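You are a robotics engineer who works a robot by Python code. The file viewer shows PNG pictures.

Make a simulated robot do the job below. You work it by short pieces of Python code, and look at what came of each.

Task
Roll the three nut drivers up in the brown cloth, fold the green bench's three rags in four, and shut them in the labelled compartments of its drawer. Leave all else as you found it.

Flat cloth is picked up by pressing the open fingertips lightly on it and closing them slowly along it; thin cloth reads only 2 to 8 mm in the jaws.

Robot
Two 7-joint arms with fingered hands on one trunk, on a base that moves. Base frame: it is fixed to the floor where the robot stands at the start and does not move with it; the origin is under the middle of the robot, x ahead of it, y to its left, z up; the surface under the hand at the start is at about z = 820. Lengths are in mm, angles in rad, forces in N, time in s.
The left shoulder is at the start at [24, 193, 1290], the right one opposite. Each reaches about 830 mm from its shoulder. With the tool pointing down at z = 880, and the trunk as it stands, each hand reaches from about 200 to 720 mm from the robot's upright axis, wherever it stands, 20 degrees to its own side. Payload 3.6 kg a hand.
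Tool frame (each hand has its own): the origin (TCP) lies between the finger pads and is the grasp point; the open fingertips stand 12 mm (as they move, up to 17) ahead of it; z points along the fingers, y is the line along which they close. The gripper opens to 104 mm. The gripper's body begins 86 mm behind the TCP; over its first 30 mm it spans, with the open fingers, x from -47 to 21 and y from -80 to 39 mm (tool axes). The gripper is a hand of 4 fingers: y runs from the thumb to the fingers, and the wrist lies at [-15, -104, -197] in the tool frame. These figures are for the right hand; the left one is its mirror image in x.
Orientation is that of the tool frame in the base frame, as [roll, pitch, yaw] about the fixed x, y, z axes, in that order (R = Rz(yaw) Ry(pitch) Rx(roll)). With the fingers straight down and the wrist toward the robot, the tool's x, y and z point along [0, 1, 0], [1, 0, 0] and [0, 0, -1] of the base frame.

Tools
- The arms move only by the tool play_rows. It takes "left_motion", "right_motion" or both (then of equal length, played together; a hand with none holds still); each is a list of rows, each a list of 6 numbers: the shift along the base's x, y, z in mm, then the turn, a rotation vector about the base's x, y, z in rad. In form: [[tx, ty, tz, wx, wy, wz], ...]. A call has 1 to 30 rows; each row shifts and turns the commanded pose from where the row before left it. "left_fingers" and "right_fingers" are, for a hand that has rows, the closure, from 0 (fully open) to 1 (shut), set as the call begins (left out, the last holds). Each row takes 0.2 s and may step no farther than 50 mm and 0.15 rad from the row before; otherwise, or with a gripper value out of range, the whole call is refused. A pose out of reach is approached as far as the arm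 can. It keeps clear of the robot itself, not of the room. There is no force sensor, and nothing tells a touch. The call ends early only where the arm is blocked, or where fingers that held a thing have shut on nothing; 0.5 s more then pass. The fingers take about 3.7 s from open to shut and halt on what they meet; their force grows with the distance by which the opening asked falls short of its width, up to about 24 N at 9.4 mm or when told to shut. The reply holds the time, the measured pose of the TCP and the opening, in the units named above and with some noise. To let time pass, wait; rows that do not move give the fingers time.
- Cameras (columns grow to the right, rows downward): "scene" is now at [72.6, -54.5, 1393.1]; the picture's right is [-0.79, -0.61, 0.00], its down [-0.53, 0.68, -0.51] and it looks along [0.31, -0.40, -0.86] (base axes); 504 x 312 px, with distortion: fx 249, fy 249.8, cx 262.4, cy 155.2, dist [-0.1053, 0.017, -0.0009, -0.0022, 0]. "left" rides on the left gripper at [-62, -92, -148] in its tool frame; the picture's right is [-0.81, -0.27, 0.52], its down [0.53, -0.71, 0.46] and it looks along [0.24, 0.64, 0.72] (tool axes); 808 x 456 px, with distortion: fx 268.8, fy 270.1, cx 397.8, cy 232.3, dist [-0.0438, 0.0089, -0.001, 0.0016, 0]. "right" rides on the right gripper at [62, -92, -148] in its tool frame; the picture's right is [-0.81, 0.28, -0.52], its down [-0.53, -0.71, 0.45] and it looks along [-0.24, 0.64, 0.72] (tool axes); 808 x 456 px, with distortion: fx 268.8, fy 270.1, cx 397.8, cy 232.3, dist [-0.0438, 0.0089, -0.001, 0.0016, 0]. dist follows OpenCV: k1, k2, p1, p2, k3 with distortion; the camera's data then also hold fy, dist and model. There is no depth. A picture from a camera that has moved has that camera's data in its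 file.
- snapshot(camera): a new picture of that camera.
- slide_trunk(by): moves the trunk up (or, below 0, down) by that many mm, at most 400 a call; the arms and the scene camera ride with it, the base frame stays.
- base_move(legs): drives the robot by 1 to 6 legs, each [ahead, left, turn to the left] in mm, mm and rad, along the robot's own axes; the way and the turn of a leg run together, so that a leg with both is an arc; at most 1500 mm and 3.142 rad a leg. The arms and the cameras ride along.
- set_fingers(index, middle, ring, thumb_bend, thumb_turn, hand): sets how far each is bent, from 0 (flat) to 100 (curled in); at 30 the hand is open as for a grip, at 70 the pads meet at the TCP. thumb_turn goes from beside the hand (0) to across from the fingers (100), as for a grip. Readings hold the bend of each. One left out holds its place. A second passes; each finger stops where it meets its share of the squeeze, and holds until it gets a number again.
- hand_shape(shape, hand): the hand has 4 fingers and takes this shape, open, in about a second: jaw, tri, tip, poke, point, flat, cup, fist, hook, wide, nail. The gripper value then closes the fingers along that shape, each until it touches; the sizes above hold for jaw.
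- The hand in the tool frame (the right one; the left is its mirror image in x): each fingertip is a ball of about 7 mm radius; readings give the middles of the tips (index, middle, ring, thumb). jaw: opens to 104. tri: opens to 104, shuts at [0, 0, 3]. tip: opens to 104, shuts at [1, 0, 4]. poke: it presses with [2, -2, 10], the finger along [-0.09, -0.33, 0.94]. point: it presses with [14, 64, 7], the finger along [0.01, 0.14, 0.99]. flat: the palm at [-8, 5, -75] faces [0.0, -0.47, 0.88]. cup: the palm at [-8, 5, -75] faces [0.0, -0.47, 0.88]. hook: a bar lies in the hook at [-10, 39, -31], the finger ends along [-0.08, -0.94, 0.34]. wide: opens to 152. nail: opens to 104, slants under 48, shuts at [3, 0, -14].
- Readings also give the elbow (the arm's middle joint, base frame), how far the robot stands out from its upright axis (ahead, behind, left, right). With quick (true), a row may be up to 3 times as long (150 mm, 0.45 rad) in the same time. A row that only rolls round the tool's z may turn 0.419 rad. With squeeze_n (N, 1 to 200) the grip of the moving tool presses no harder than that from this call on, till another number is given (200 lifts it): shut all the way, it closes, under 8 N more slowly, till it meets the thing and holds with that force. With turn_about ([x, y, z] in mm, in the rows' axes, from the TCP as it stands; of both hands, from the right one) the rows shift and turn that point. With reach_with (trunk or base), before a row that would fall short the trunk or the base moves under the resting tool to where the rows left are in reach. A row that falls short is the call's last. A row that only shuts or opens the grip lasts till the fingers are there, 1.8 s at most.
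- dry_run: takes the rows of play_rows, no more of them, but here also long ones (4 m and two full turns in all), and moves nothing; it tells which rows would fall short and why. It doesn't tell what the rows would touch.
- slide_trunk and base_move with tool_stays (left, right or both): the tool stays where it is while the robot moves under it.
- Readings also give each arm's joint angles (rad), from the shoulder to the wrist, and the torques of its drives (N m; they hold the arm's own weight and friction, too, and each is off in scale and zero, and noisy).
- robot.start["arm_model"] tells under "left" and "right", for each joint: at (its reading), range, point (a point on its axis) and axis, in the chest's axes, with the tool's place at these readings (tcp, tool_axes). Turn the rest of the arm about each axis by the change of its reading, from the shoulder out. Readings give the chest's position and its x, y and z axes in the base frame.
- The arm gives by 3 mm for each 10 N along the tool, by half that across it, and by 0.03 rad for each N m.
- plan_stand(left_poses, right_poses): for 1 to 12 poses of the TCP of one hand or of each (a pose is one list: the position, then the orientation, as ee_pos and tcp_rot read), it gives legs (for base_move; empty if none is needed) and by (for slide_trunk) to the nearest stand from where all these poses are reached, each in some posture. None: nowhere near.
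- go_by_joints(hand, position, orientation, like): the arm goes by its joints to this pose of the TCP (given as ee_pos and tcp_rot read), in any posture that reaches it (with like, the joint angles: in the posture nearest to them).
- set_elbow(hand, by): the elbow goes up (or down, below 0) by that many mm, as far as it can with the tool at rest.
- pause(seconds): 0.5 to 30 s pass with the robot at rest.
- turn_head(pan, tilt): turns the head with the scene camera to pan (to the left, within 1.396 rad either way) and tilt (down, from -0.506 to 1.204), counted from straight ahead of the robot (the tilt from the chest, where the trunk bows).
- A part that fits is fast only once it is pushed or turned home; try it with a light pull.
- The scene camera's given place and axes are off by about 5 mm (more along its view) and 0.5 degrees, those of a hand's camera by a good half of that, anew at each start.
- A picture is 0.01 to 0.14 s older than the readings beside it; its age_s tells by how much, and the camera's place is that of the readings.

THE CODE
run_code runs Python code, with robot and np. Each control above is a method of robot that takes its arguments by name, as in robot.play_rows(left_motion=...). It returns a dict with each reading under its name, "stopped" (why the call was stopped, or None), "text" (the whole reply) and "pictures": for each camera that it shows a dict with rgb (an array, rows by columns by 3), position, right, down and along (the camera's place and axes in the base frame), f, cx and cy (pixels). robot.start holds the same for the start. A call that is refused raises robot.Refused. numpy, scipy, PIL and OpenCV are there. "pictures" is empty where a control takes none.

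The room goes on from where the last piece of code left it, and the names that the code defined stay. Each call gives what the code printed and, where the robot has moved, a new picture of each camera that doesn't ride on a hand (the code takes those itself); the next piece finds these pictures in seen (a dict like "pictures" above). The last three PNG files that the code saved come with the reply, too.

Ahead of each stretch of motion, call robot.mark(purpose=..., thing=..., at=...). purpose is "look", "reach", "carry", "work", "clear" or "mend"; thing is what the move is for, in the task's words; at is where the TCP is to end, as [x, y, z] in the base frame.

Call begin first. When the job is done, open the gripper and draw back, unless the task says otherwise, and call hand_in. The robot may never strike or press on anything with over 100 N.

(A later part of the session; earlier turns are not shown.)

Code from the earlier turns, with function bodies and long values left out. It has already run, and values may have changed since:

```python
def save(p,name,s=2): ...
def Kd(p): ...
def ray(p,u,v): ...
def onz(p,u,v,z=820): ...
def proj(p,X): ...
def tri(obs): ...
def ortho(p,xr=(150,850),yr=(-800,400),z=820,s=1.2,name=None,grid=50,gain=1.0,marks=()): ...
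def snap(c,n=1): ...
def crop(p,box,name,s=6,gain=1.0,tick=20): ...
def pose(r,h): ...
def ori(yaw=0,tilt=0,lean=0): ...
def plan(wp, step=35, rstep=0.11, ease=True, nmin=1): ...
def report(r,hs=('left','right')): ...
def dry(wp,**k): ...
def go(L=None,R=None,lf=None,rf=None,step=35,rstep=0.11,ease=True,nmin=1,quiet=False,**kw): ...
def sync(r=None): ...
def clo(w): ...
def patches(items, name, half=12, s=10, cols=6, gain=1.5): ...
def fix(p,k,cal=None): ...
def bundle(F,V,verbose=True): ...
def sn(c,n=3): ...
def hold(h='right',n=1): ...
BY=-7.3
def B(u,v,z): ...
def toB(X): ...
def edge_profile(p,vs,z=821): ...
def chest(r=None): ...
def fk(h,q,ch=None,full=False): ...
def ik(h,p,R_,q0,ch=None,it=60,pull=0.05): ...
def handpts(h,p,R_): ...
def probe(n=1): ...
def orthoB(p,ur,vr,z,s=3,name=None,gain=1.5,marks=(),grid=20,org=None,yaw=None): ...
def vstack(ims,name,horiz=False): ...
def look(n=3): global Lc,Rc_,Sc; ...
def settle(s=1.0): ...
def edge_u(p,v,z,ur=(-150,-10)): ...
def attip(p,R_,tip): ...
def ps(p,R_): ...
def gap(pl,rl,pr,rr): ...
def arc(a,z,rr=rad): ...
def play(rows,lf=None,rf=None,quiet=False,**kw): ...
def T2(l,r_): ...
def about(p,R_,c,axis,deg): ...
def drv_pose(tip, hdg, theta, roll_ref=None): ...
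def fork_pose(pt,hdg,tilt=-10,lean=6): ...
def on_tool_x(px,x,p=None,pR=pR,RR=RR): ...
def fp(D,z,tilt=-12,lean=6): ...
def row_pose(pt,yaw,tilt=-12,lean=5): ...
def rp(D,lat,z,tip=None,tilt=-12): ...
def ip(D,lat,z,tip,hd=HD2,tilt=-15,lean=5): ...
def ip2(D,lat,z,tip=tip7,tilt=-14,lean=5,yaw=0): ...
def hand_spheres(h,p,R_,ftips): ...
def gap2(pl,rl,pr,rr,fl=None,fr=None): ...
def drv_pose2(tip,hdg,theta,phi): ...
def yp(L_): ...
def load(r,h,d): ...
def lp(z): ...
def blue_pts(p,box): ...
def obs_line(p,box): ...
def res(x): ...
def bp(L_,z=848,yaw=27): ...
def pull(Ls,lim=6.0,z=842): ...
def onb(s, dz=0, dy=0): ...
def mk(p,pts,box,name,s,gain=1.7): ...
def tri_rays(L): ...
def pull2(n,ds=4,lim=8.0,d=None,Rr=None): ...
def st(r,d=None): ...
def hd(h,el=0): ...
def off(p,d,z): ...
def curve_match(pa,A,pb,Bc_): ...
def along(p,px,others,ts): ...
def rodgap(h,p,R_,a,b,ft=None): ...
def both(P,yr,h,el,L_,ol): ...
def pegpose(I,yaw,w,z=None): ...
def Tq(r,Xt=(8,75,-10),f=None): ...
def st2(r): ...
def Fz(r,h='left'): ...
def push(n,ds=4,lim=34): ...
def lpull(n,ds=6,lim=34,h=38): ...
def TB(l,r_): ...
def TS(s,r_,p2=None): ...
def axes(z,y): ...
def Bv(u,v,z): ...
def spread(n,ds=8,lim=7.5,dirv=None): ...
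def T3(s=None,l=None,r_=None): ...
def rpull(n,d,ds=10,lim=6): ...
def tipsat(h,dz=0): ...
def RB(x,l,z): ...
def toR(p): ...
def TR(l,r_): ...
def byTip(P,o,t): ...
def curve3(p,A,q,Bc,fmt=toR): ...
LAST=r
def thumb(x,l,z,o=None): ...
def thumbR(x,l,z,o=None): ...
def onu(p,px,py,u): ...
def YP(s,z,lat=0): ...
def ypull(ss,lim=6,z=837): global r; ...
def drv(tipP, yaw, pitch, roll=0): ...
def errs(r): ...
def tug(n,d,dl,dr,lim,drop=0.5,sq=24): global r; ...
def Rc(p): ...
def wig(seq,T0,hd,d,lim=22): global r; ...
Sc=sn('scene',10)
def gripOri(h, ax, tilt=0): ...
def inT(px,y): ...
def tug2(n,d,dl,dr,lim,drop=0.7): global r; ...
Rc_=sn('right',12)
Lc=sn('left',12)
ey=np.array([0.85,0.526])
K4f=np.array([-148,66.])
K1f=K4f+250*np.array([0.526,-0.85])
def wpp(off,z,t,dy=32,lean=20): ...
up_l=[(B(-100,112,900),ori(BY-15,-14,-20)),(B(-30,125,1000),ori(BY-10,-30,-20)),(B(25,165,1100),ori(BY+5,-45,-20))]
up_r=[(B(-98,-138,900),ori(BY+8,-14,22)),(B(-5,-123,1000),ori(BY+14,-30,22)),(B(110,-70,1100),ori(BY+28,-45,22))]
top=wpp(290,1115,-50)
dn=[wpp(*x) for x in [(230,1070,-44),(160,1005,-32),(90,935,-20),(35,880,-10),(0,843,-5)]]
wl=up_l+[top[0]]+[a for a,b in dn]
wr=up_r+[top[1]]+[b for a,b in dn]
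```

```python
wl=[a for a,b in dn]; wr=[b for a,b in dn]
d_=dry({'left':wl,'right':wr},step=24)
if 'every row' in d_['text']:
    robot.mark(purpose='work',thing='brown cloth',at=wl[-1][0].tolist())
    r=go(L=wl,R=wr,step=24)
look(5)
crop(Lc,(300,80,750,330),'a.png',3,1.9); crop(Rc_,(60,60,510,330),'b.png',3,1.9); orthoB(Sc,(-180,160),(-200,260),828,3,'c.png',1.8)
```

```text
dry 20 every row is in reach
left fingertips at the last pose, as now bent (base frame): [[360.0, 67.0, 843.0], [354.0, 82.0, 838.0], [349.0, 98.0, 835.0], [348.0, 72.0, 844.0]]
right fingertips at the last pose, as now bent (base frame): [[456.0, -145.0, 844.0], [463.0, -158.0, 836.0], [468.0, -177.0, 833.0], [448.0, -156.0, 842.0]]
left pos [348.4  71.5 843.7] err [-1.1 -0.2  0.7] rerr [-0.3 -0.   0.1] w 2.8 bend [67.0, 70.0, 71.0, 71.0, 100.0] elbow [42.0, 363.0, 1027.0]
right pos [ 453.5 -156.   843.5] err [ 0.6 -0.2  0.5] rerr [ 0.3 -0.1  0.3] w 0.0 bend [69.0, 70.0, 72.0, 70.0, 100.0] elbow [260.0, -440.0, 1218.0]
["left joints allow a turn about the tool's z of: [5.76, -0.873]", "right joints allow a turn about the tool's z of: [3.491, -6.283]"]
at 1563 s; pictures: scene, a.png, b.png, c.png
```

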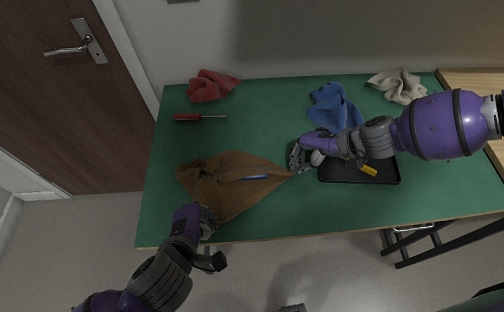

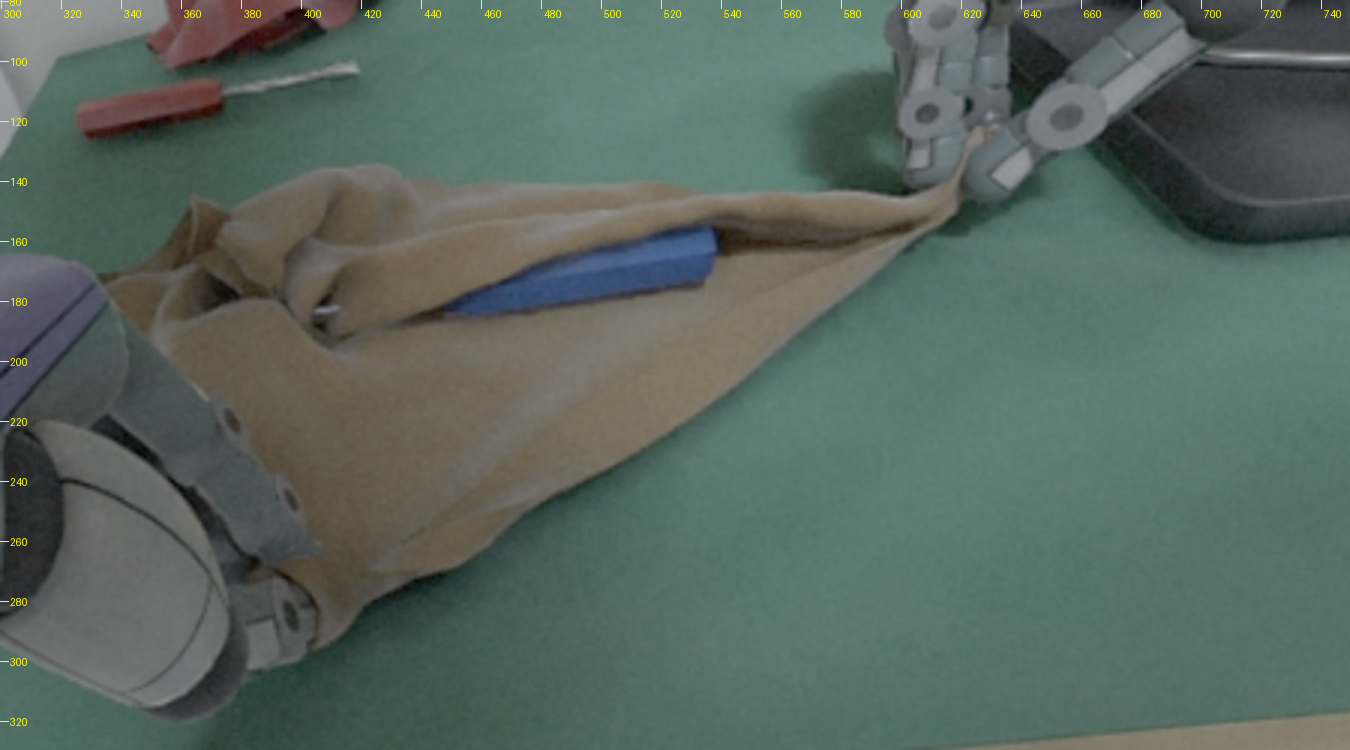

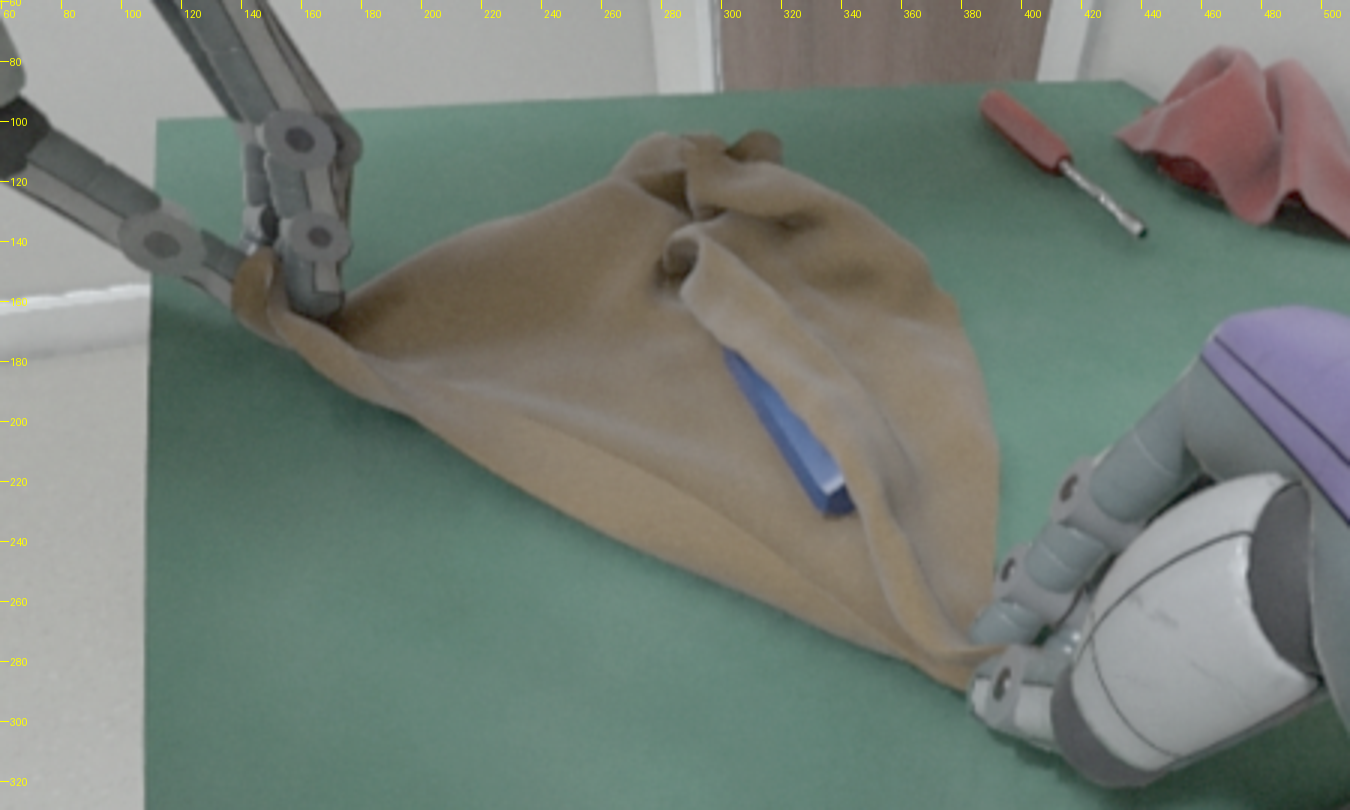

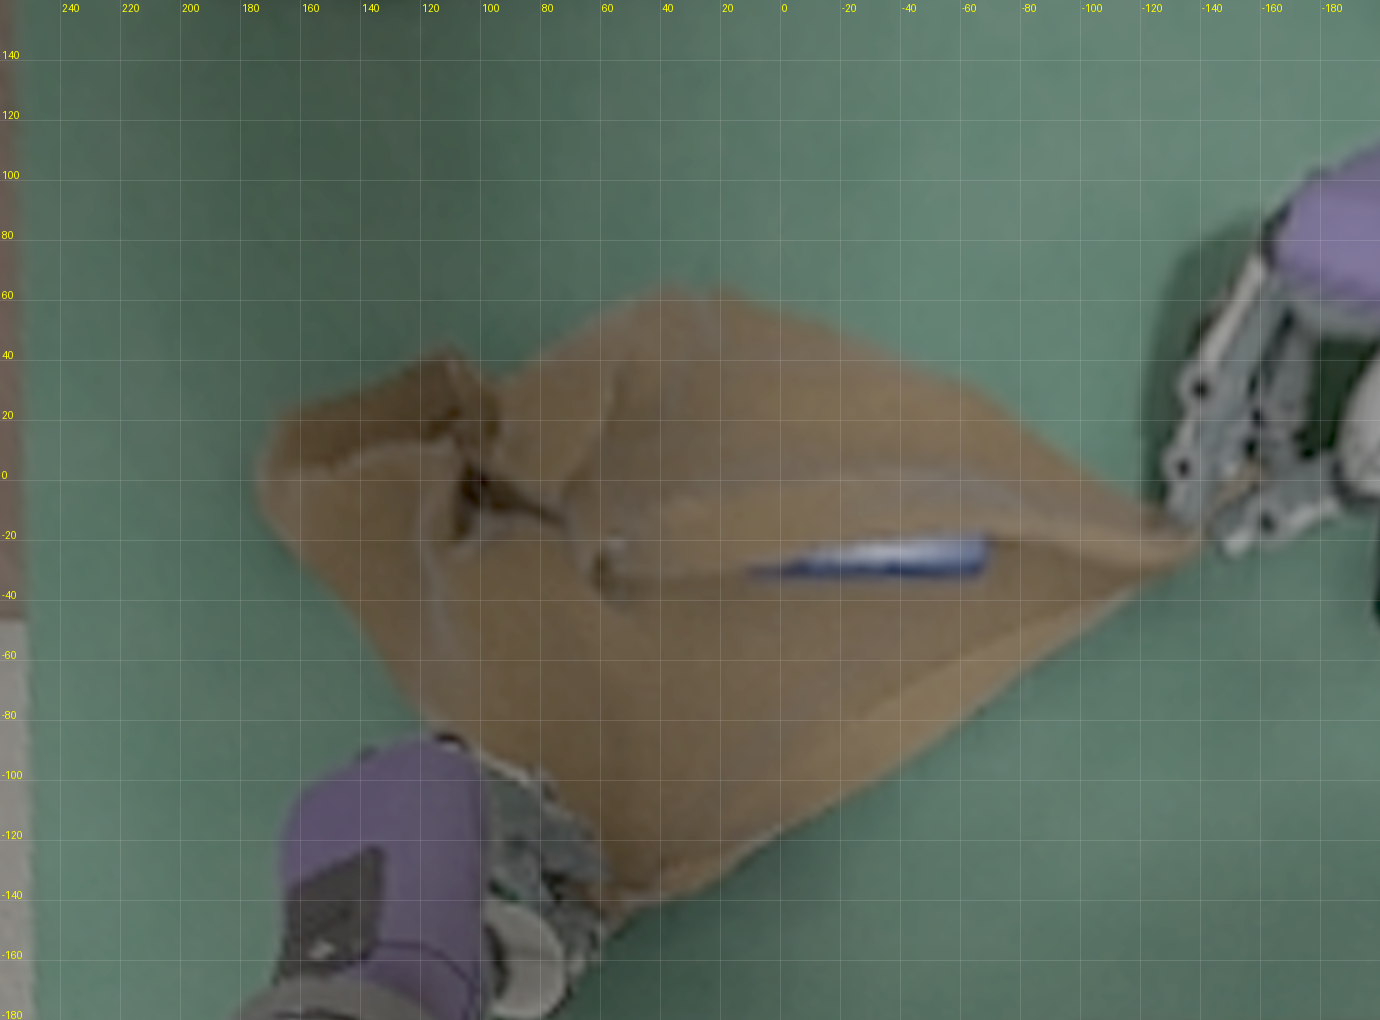

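```python
robot.mark(purpose='clear',thing='brown cloth',at=B(-148,70,890).tolist())
r=play(hold(['left','right'],2),lf=clo(32),rf=clo(32),quiet=True)
wl=[(B(-150,74,885),ori(BY+15,-6,-18)),(B(20,130,935),ori(BY+2,-6,-6)),(B(185,150,900),ori(BY-8,-3,0))]
wr=[(B(-16,-154,885),ori(BY+36,-5,20)),(B(-12,-235,925),ori(BY+5,-4,8)),(B(-5,-305,905),ori(BY-28,-3,0))]
d_=dry({'left':wl,'right':wr},step=35)
if 'every row' in d_['text']:
    robot.mark(purpose='reach',thing='nut drivers',at=B(-3,-303,836).tolist())
    r=go(L=wl,R=wr,lf=clo(40),rf=clo(40),step=35)
look(5)
crop(Lc,(250,150,650,456),'a.png',3,1.9); crop(Rc_,(150,130,600,456),'b.png',3,1.9); orthoB(Sc,(-180,240),(-400,260),828,2,'c.png',1.8)
```

```text
dry 14 every row is in reach
left fingertips at the last pose, as now bent (base frame): [[711.0, 101.0, 898.0], [716.0, 117.0, 898.0], [721.0, 134.0, 902.0], [666.0, 119.0, 896.0]]
right fingertips at the last pose, as now bent (base frame): [[467.0, -323.0, 903.0], [458.0, -337.0, 903.0], [448.0, -351.0, 907.0], [425.0, -301.0, 902.0]]
left pos [690.2 112.9 900.5] err [-0.3  0.2  0.5] rerr [-0.1 -0.1  0.1] w 39.5 bend [55.0, 54.0, 54.0, 55.0, 100.0] elbow [320.0, 277.0, 1103.0]
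right pos [ 445.  -314.9  905.9] err [ 0.8 -0.4  0.9] rerr [-0.  -0.3  0.2] w 38.9 bend [54.0, 55.0, 55.0, 55.0, 100.0] elbow [212.0, -474.0, 1245.0]
["left joints allow a turn about the tool's z of: [0.873, -1.396]", "right joints allow a turn about the tool's z of: [1.396, -1.047]"]
at 1567 s; pictures: scene, a.png, b.png, c.png
```

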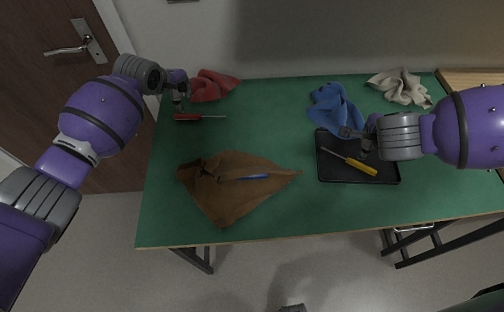

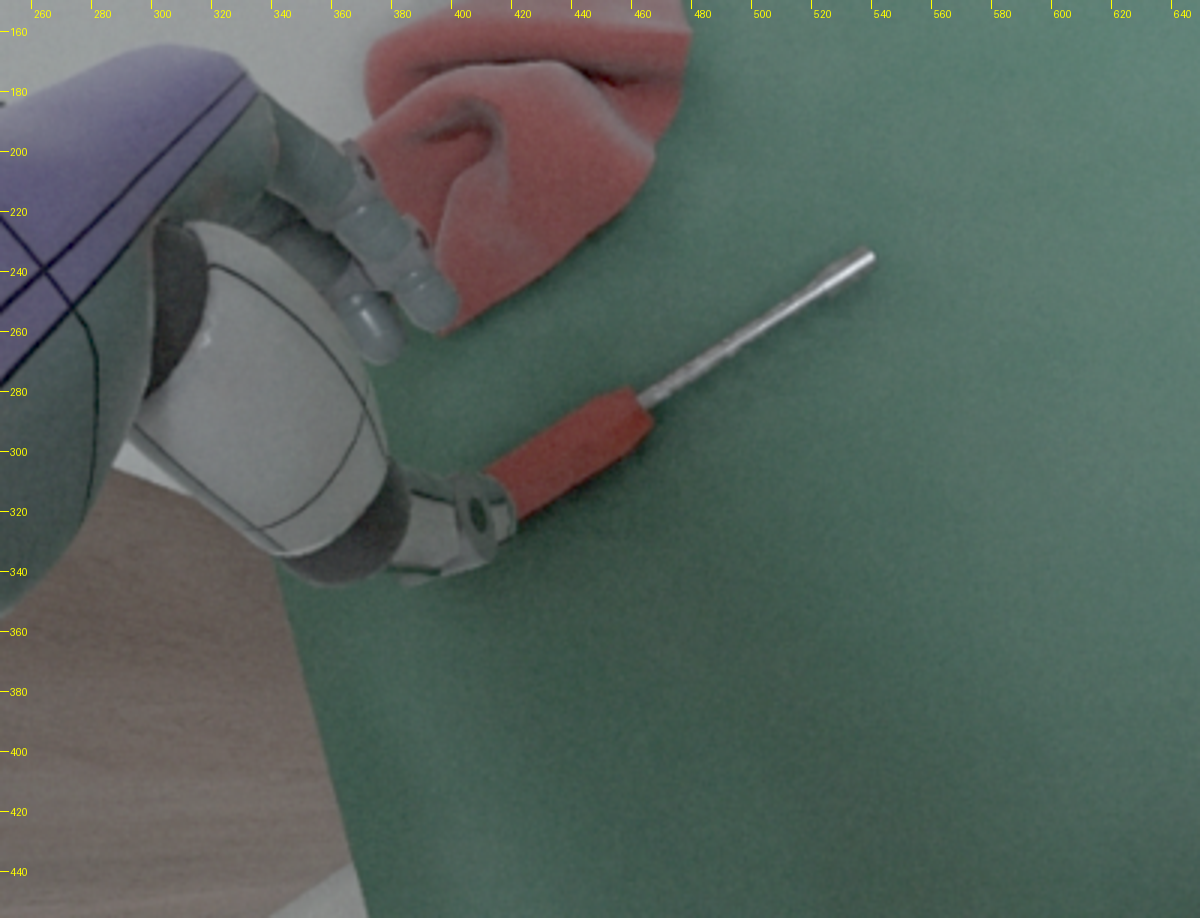

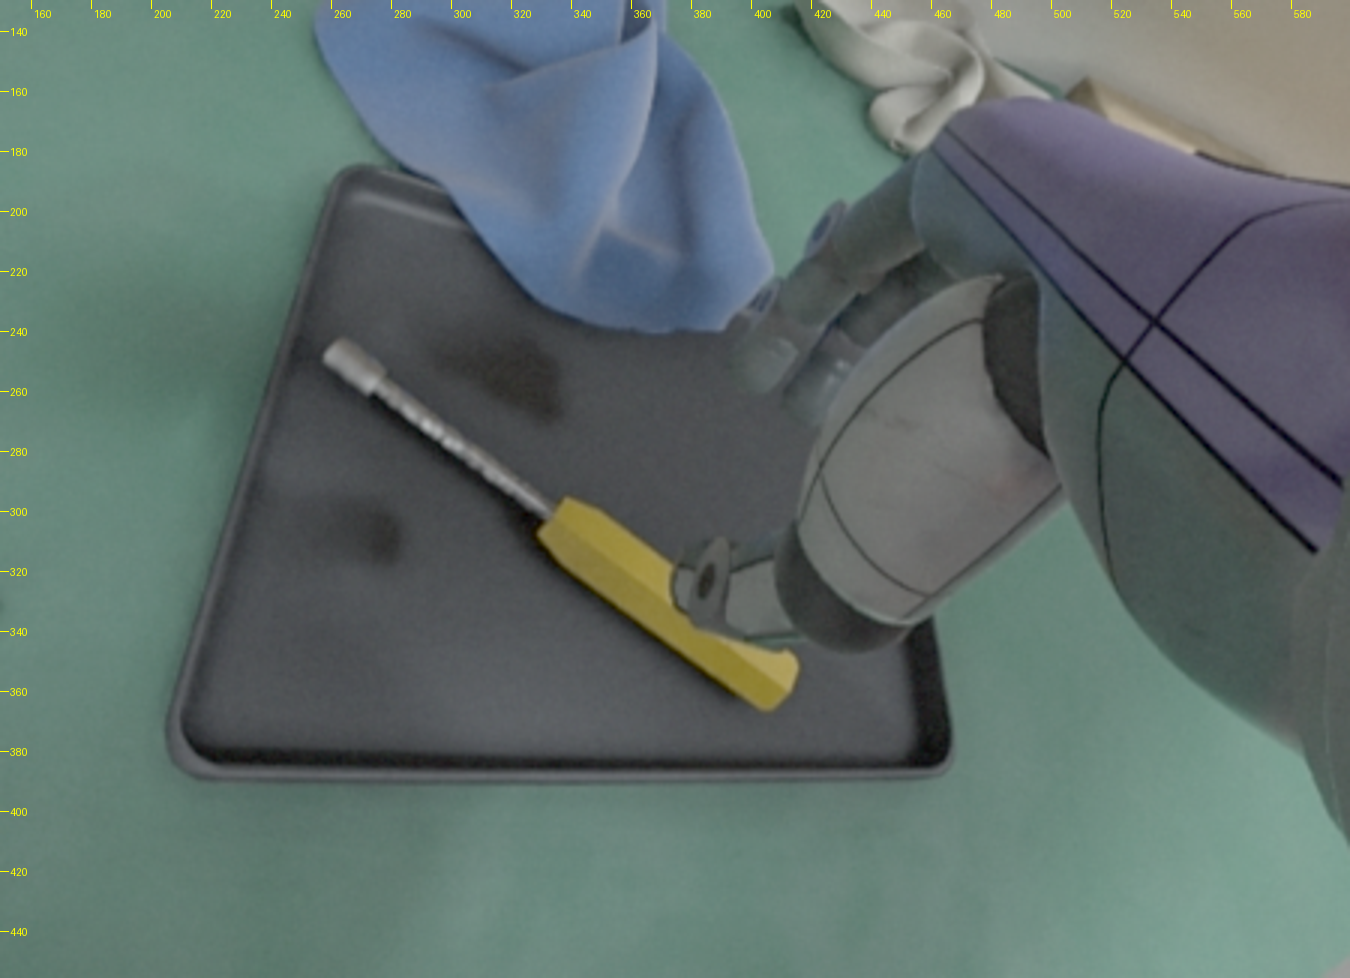

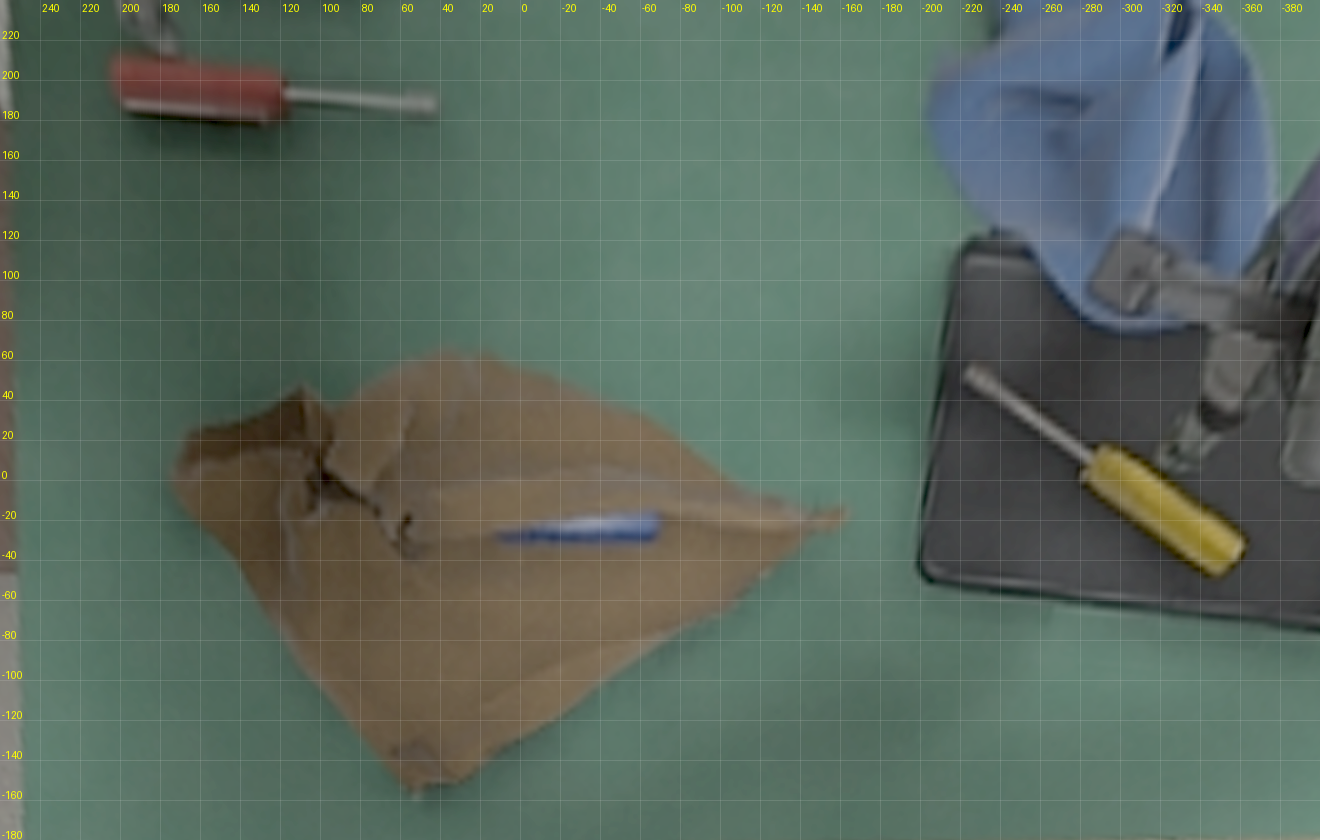

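```python
for nm,p,pts,zs in (('Y',Rc_,[(259,246),(334,301),(410,357)],[828,831,833]),('R',Lc,[(540,235),(464,285)],[824,827])):
    print(nm,[toB(onz(p,*q,z)).round(1) for q,z in zip(pts,zs)])
print('Y width',np.linalg.norm(onz(Rc_,364,310,833)-onz(Rc_,351,328,833)))
print('R width',np.linalg.norm(onz(Lc,430,293,829)-onz(Lc,440,310,829)))
orthoB(Rc_,(-80,90),(-380,-200),832,5,'a.png',1.7,marks=[B(-3,-303,832)],grid=10); orthoB(Lc,(140,250),(30,220),828,5,'b.png',1.9,grid=10)
```

```text
Y [array([  53.8, -223.4,  828. ]), array([   6.8, -286.5,  831. ]), array([ -44.7, -354.7,  833. ])]
R [array([188.3,  39.9, 824. ]), array([191.8, 116.5, 827. ])]
Y width 20.77415686436821
R width 19.57606015456929
at 1567 s; pictures: a.png, b.png
```

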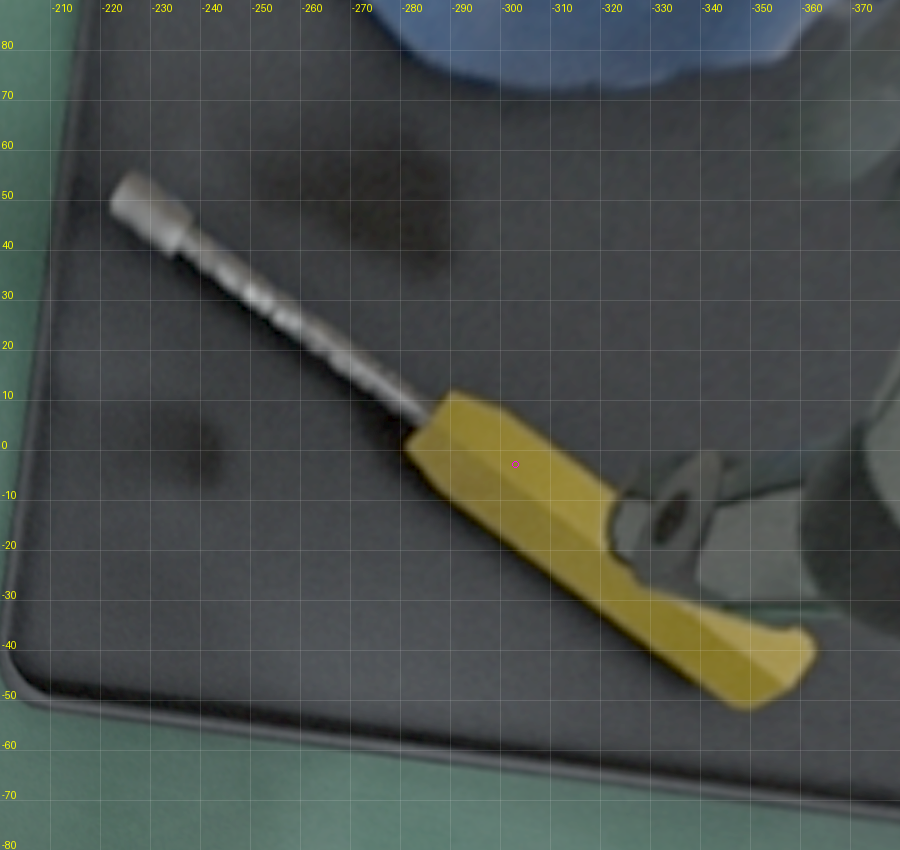

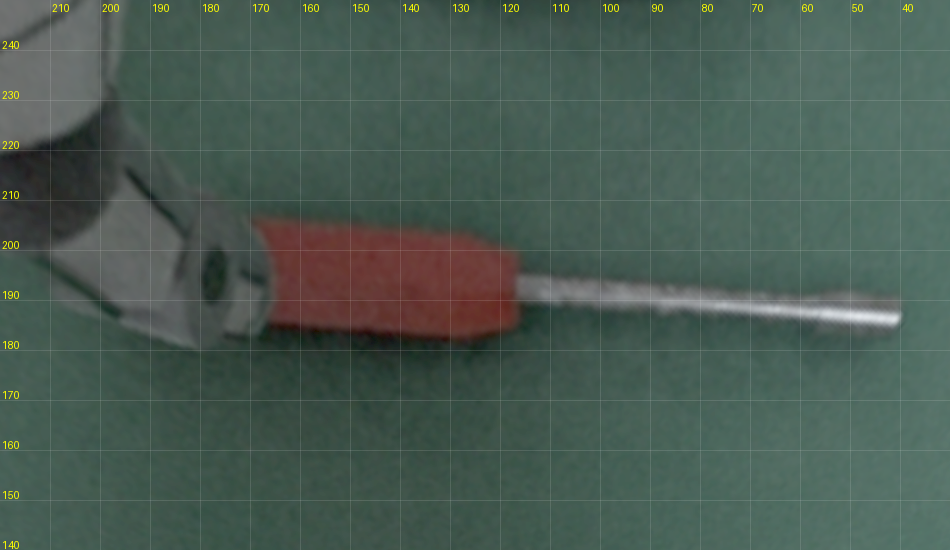

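```python
wl=[(B(193,146.5,860),ori(BY-3,-2,0)),(B(193.5,146.5,833),ori(BY-3,-2,0))]
wr=[(B(-10,-308.5,862),ori(BY-36,-2,0)),(B(-10,-308.5,836),ori(BY-36,-2,0))]
d_=dry({'left':wl,'right':wr},step=20)
if 'every row' in d_['text']:
    r=go(L=wl,R=wr,step=20)
    r=play(hold(['left','right'],3),lf=1.0,rf=1.0,squeeze_n=12)
look(3)
crop(Lc,(280,170,620,380),'a.png',3,1.9); crop(Rc_,(180,150,520,380),'b.png',3,1.9)
```

```text
dry 5 every row is in reach
left fingertips at the last pose, as now bent (base frame): [[724.0, 98.0, 830.0], [727.0, 114.0, 830.0], [731.0, 131.0, 834.0], [671.0, 113.0, 829.0]]
right fingertips at the last pose, as now bent (base frame): [[463.0, -331.0, 834.0], [452.0, -344.0, 834.0], [441.0, -357.0, 838.0], [419.0, -298.0, 833.0]]
left pos [697.7 108.5 833.7] err [-0.7  0.4  0.7] rerr [-0.2  0.1 -0. ] w 39.5 bend [55.0, 54.0, 54.0, 55.0, 100.0] elbow [325.0, 233.0, 1098.0]
right pos [ 439.7 -317.2  837.8] err [0.9 0.1 1.8] rerr [ 0.1 -0.2  0.3] w 39.2 bend [54.0, 55.0, 55.0, 55.0, 100.0] elbow [241.0, -450.0, 1213.0]
["left joints allow a turn about the tool's z of: [0.349, -0.873]", "right joints allow a turn about the tool's z of: [1.571, -6.283]"]
left pos [697.7 108.4 833.3] err [-0.7  0.3  0.3] rerr [-0.2  0.1 -0. ] w 14.3 bend [65.0, 66.0, 68.0, 63.0, 100.0] elbow [325.0, 233.0, 1098.0]
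right pos [ 439.6 -316.7  838.2] err [0.8 0.6 2.2] rerr [ 0.1 -0.2  0.3] w 9.5 bend [67.0, 68.0, 68.0, 62.0, 100.0] elbow [241.0, -451.0, 1213.0]
["left joints allow a turn about the tool's z of: [0.349, -0.873]", "right joints allow a turn about the tool's z of: [1.571, -6.283]"]
at 1571 s; pictures: scene, a.png, b.png
```

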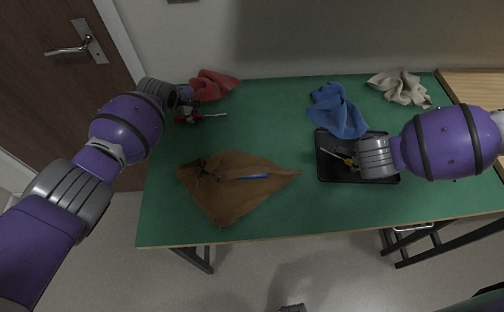

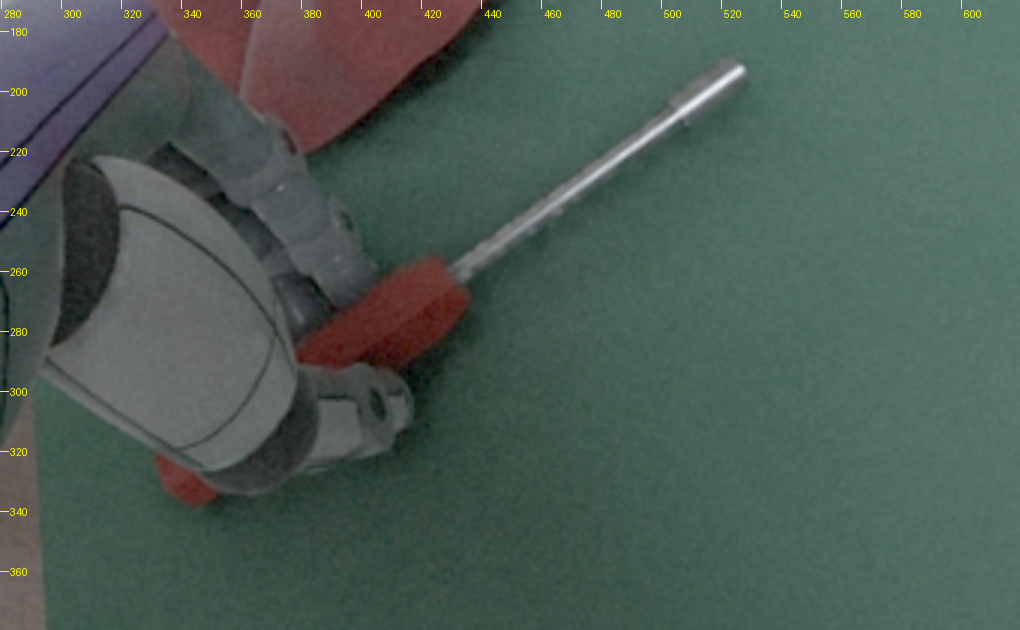

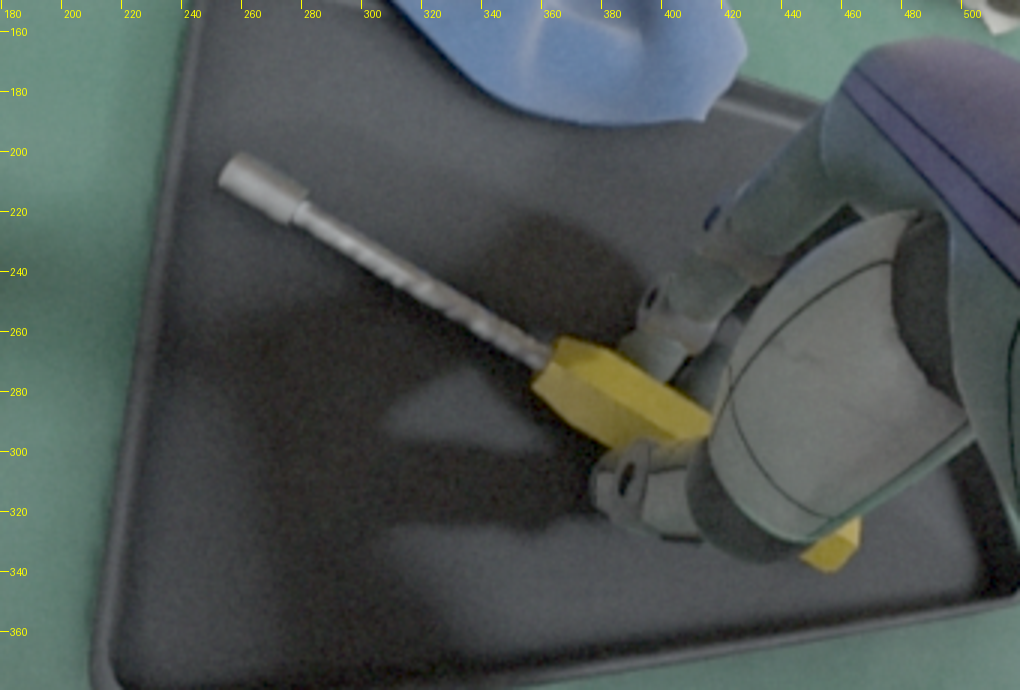

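```python
wl=[(B(190,146.5,870),ori(BY-3,-2,0)),(B(130,170,900),ori(BY-2,-2,0)),(B(60,215,915),ori(BY-2,-2,0))]
wr=[(B(-10,-305,880),ori(BY-35,-2,0)),(B(-40,-150,905),ori(BY-15,-4,0)),(B(-60,8,878),ori(BY,-6,0))]
print([gap2(*a,*b) for a,b in zip(wl,wr)])
d_=dry({'left':wl,'right':wr},step=28)
if 'every row' in d_['text']:
    robot.mark(purpose='carry',thing='nut drivers',at=B(-60,8,836).tolist())
    r=go(L=wl,R=wr,step=28)
look(5)
crop(Lc,(280,150,808,456),'a.png',2,1.9); crop(Rc_,(130,130,560,456),'b.png',3,1.9); orthoB(Sc,(-180,240),(-200,260),828,3,'c.png',1.8)
```

```text
[(np.float64(278.2), 28, 28), (np.float64(188.8), 28, 28), (np.float64(116.4), 28, 28)]
dry 16 every row is in reach
left fingertips at the last pose, as now bent (base frame): [[587.0, 186.0, 912.0], [589.0, 202.0, 912.0], [590.0, 218.0, 916.0], [558.0, 195.0, 912.0]]
right fingertips at the last pose, as now bent (base frame): [[440.0, 8.0, 875.0], [439.0, -9.0, 876.0], [437.0, -26.0, 879.0], [411.0, 5.0, 874.0]]
left pos [575.  192.9 915.8] err [ 0.3 -0.1  0.8] rerr [-0.1 -0.2 -0. ] w 13.4 bend [65.0, 66.0, 68.0, 63.0, 100.0] elbow [228.0, 389.0, 1093.0]
right pos [430.2   2.9 878.6] err [ 0.8 -0.1  0.6] rerr [ 0.3 -0.1  0.2] w 9.5 bend [67.0, 68.0, 68.0, 62.0, 100.0] elbow [361.0, -262.0, 1168.0]
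["left joints allow a turn about the tool's z of: [2.269, -1.571]", "right joints allow a turn about the tool's z of: [1.222, -4.014]"]
at 1575 s; pictures: scene, a.png, b.png, c.png
```

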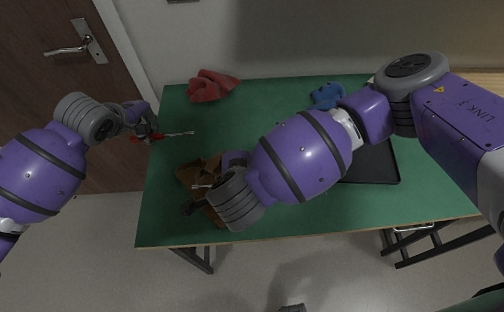

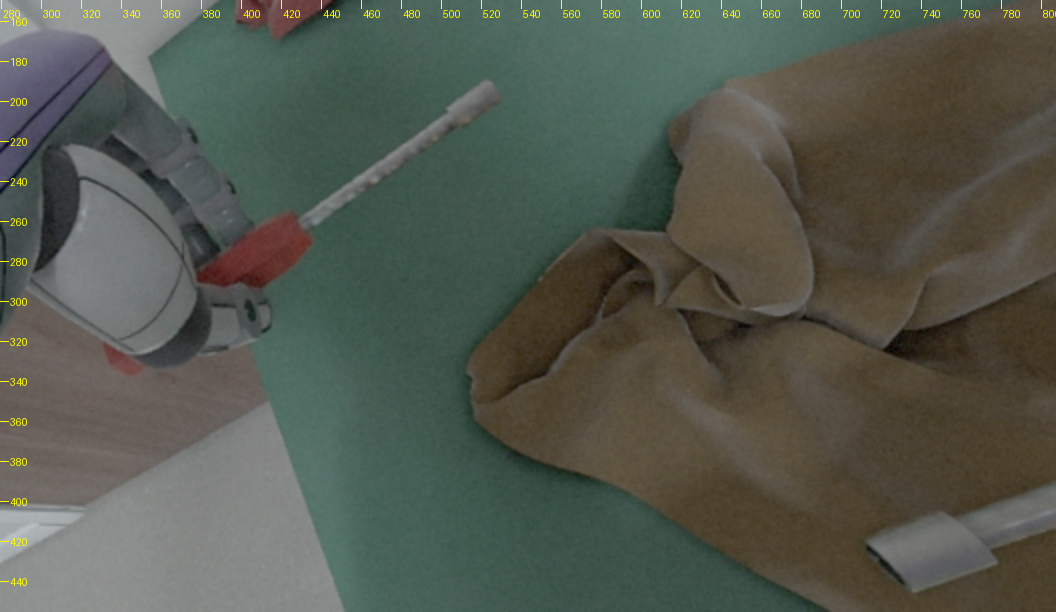

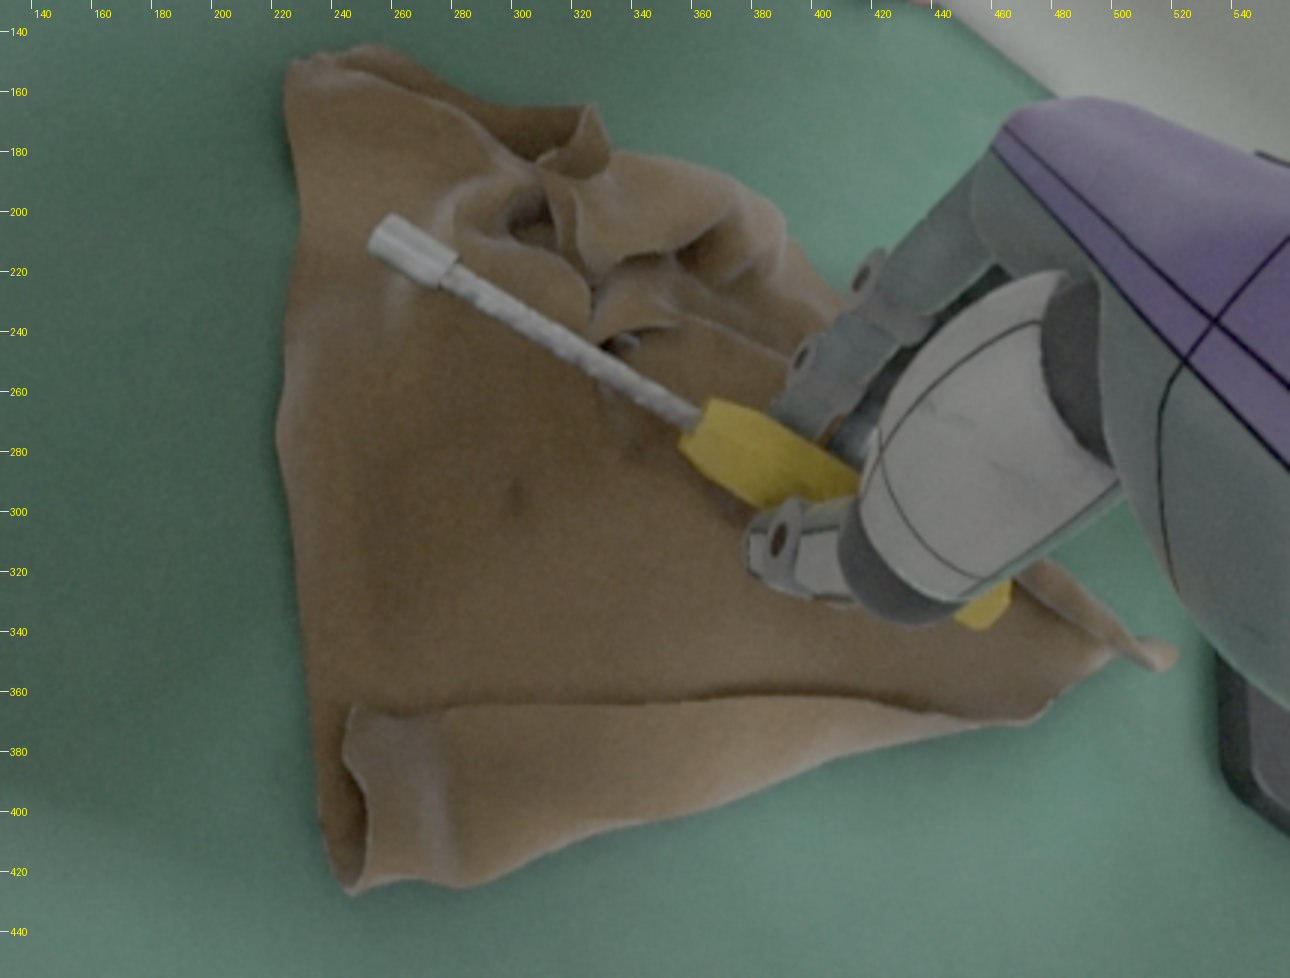

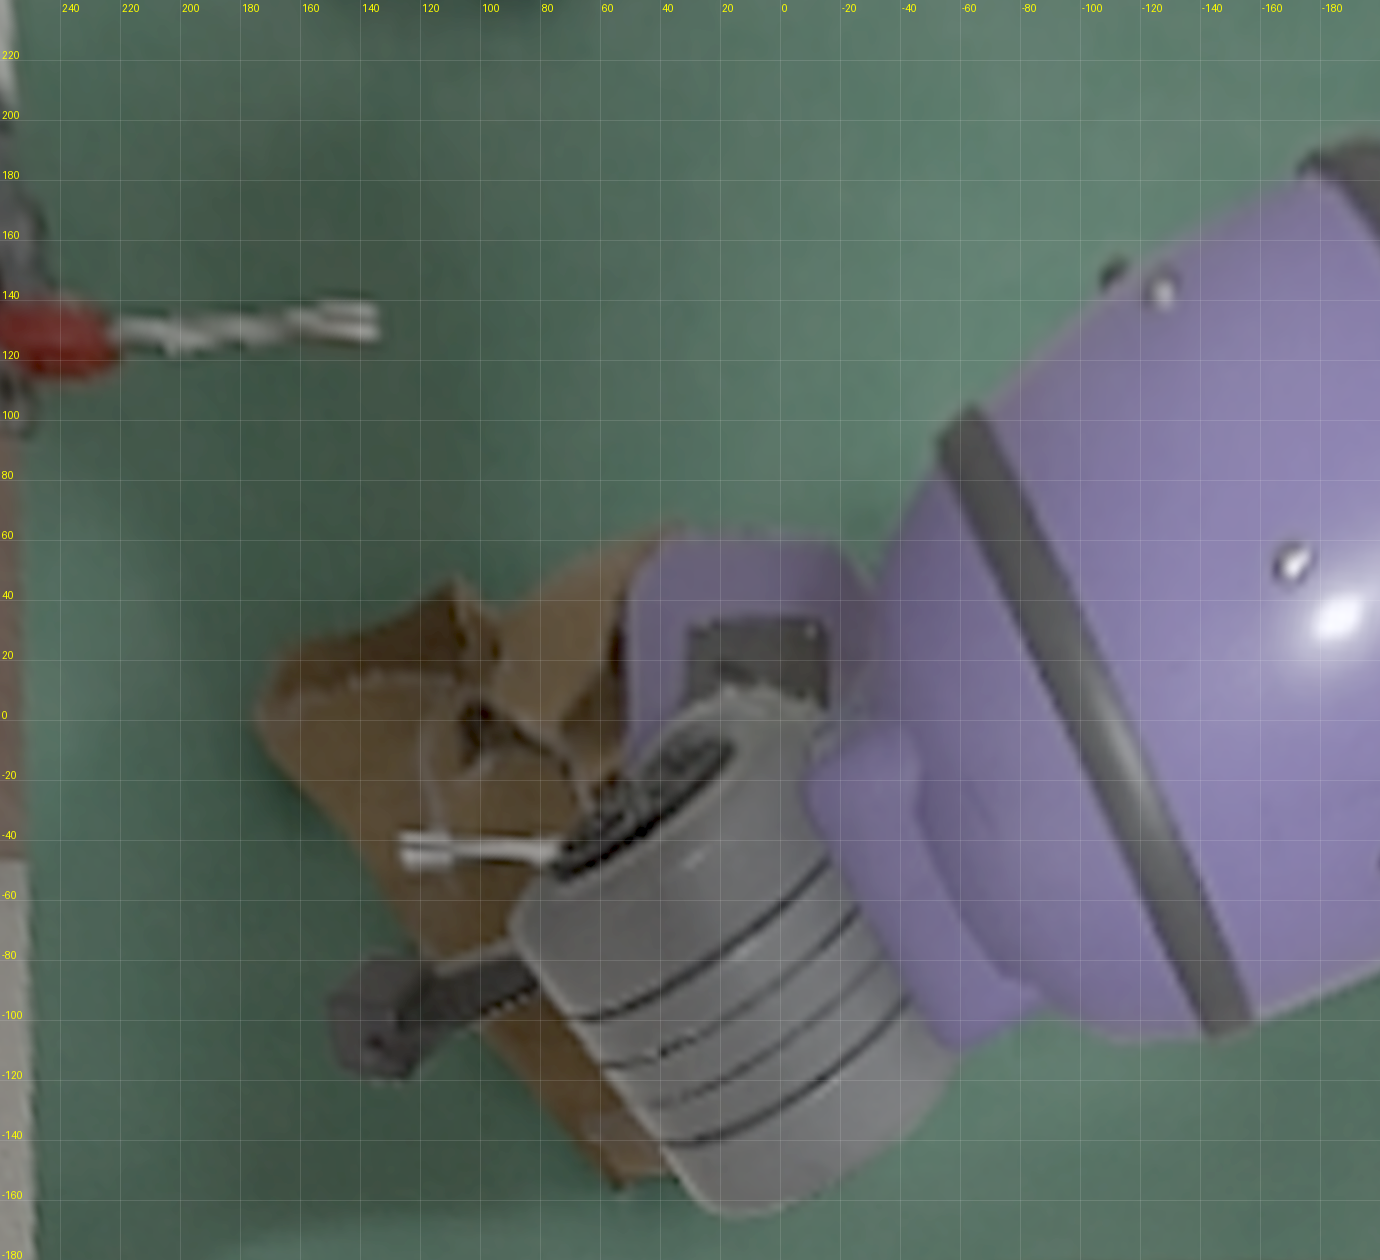

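```python
wr=[(B(-60,6,850),ori(BY,-6,0)),(B(-60,6,836.5),ori(BY,-6,0))]
r=go(R=wr,step=12)
r=play(hold('right',3),rf=clo(24),squeeze_n=7)
look(3); crop(Rc_,(180,130,560,400),'a.png',3,1.9)
robot.mark(purpose='clear',thing='nut drivers',at=B(-35,-150,890).tolist())
wr=[(B(-61,5,870),ori(BY,-6,0)),(B(-45,-80,900),ori(BY+3,-4,5)),(B(-25,-150,890),ori(BY+5,-3,8))]
d_=dry({'right':wr},step=25)
if 'every row' in d_['text']:
    r=go(R=wr,step=25)
look(5)
crop(Rc_,(0,130,480,400),'b.png',3,1.9); orthoB(Sc,(-180,120),(-200,220),830,3,'c.png',1.8)
```

```text
right pos [4.296e+02 8.000e-01 8.366e+02] err [ 0.5 -0.2  0.1] rerr [ 0.4 -0.2  0.3] w 9.0 bend [66.0, 68.0, 68.0, 62.0, 100.0] elbow [353.0, -257.0, 1146.0]
["right joints allow a turn about the tool's z of: [1.396, -6.283]"]
right pos [4.296e+02 8.000e-01 8.371e+02] err [ 0.5 -0.2  0.6] rerr [ 0.4 -0.2  0.2] w 24.1 bend [61.0, 60.0, 61.0, 60.0, 100.0] elbow [353.0, -257.0, 1147.0]
["right joints allow a turn about the tool's z of: [1.396, -6.283]"]
dry 10 every row is in reach
right fingertips at the last pose, as now bent (base frame): [[464.0, -153.0, 889.0], [464.0, -169.0, 886.0], [464.0, -187.0, 888.0], [425.0, -157.0, 887.0]]
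right pos [ 444.8 -158.9  890.3] err [ 0.8 -0.7  0.3] rerr [-0.   0.  -0.1] w 25.2 bend [61.0, 61.0, 61.0, 60.0, 100.0] elbow [272.0, -435.0, 1233.0]
["right joints allow a turn about the tool's z of: [1.745, -5.934]"]
at 1580 s; pictures: scene, a.png, b.png, c.png
```

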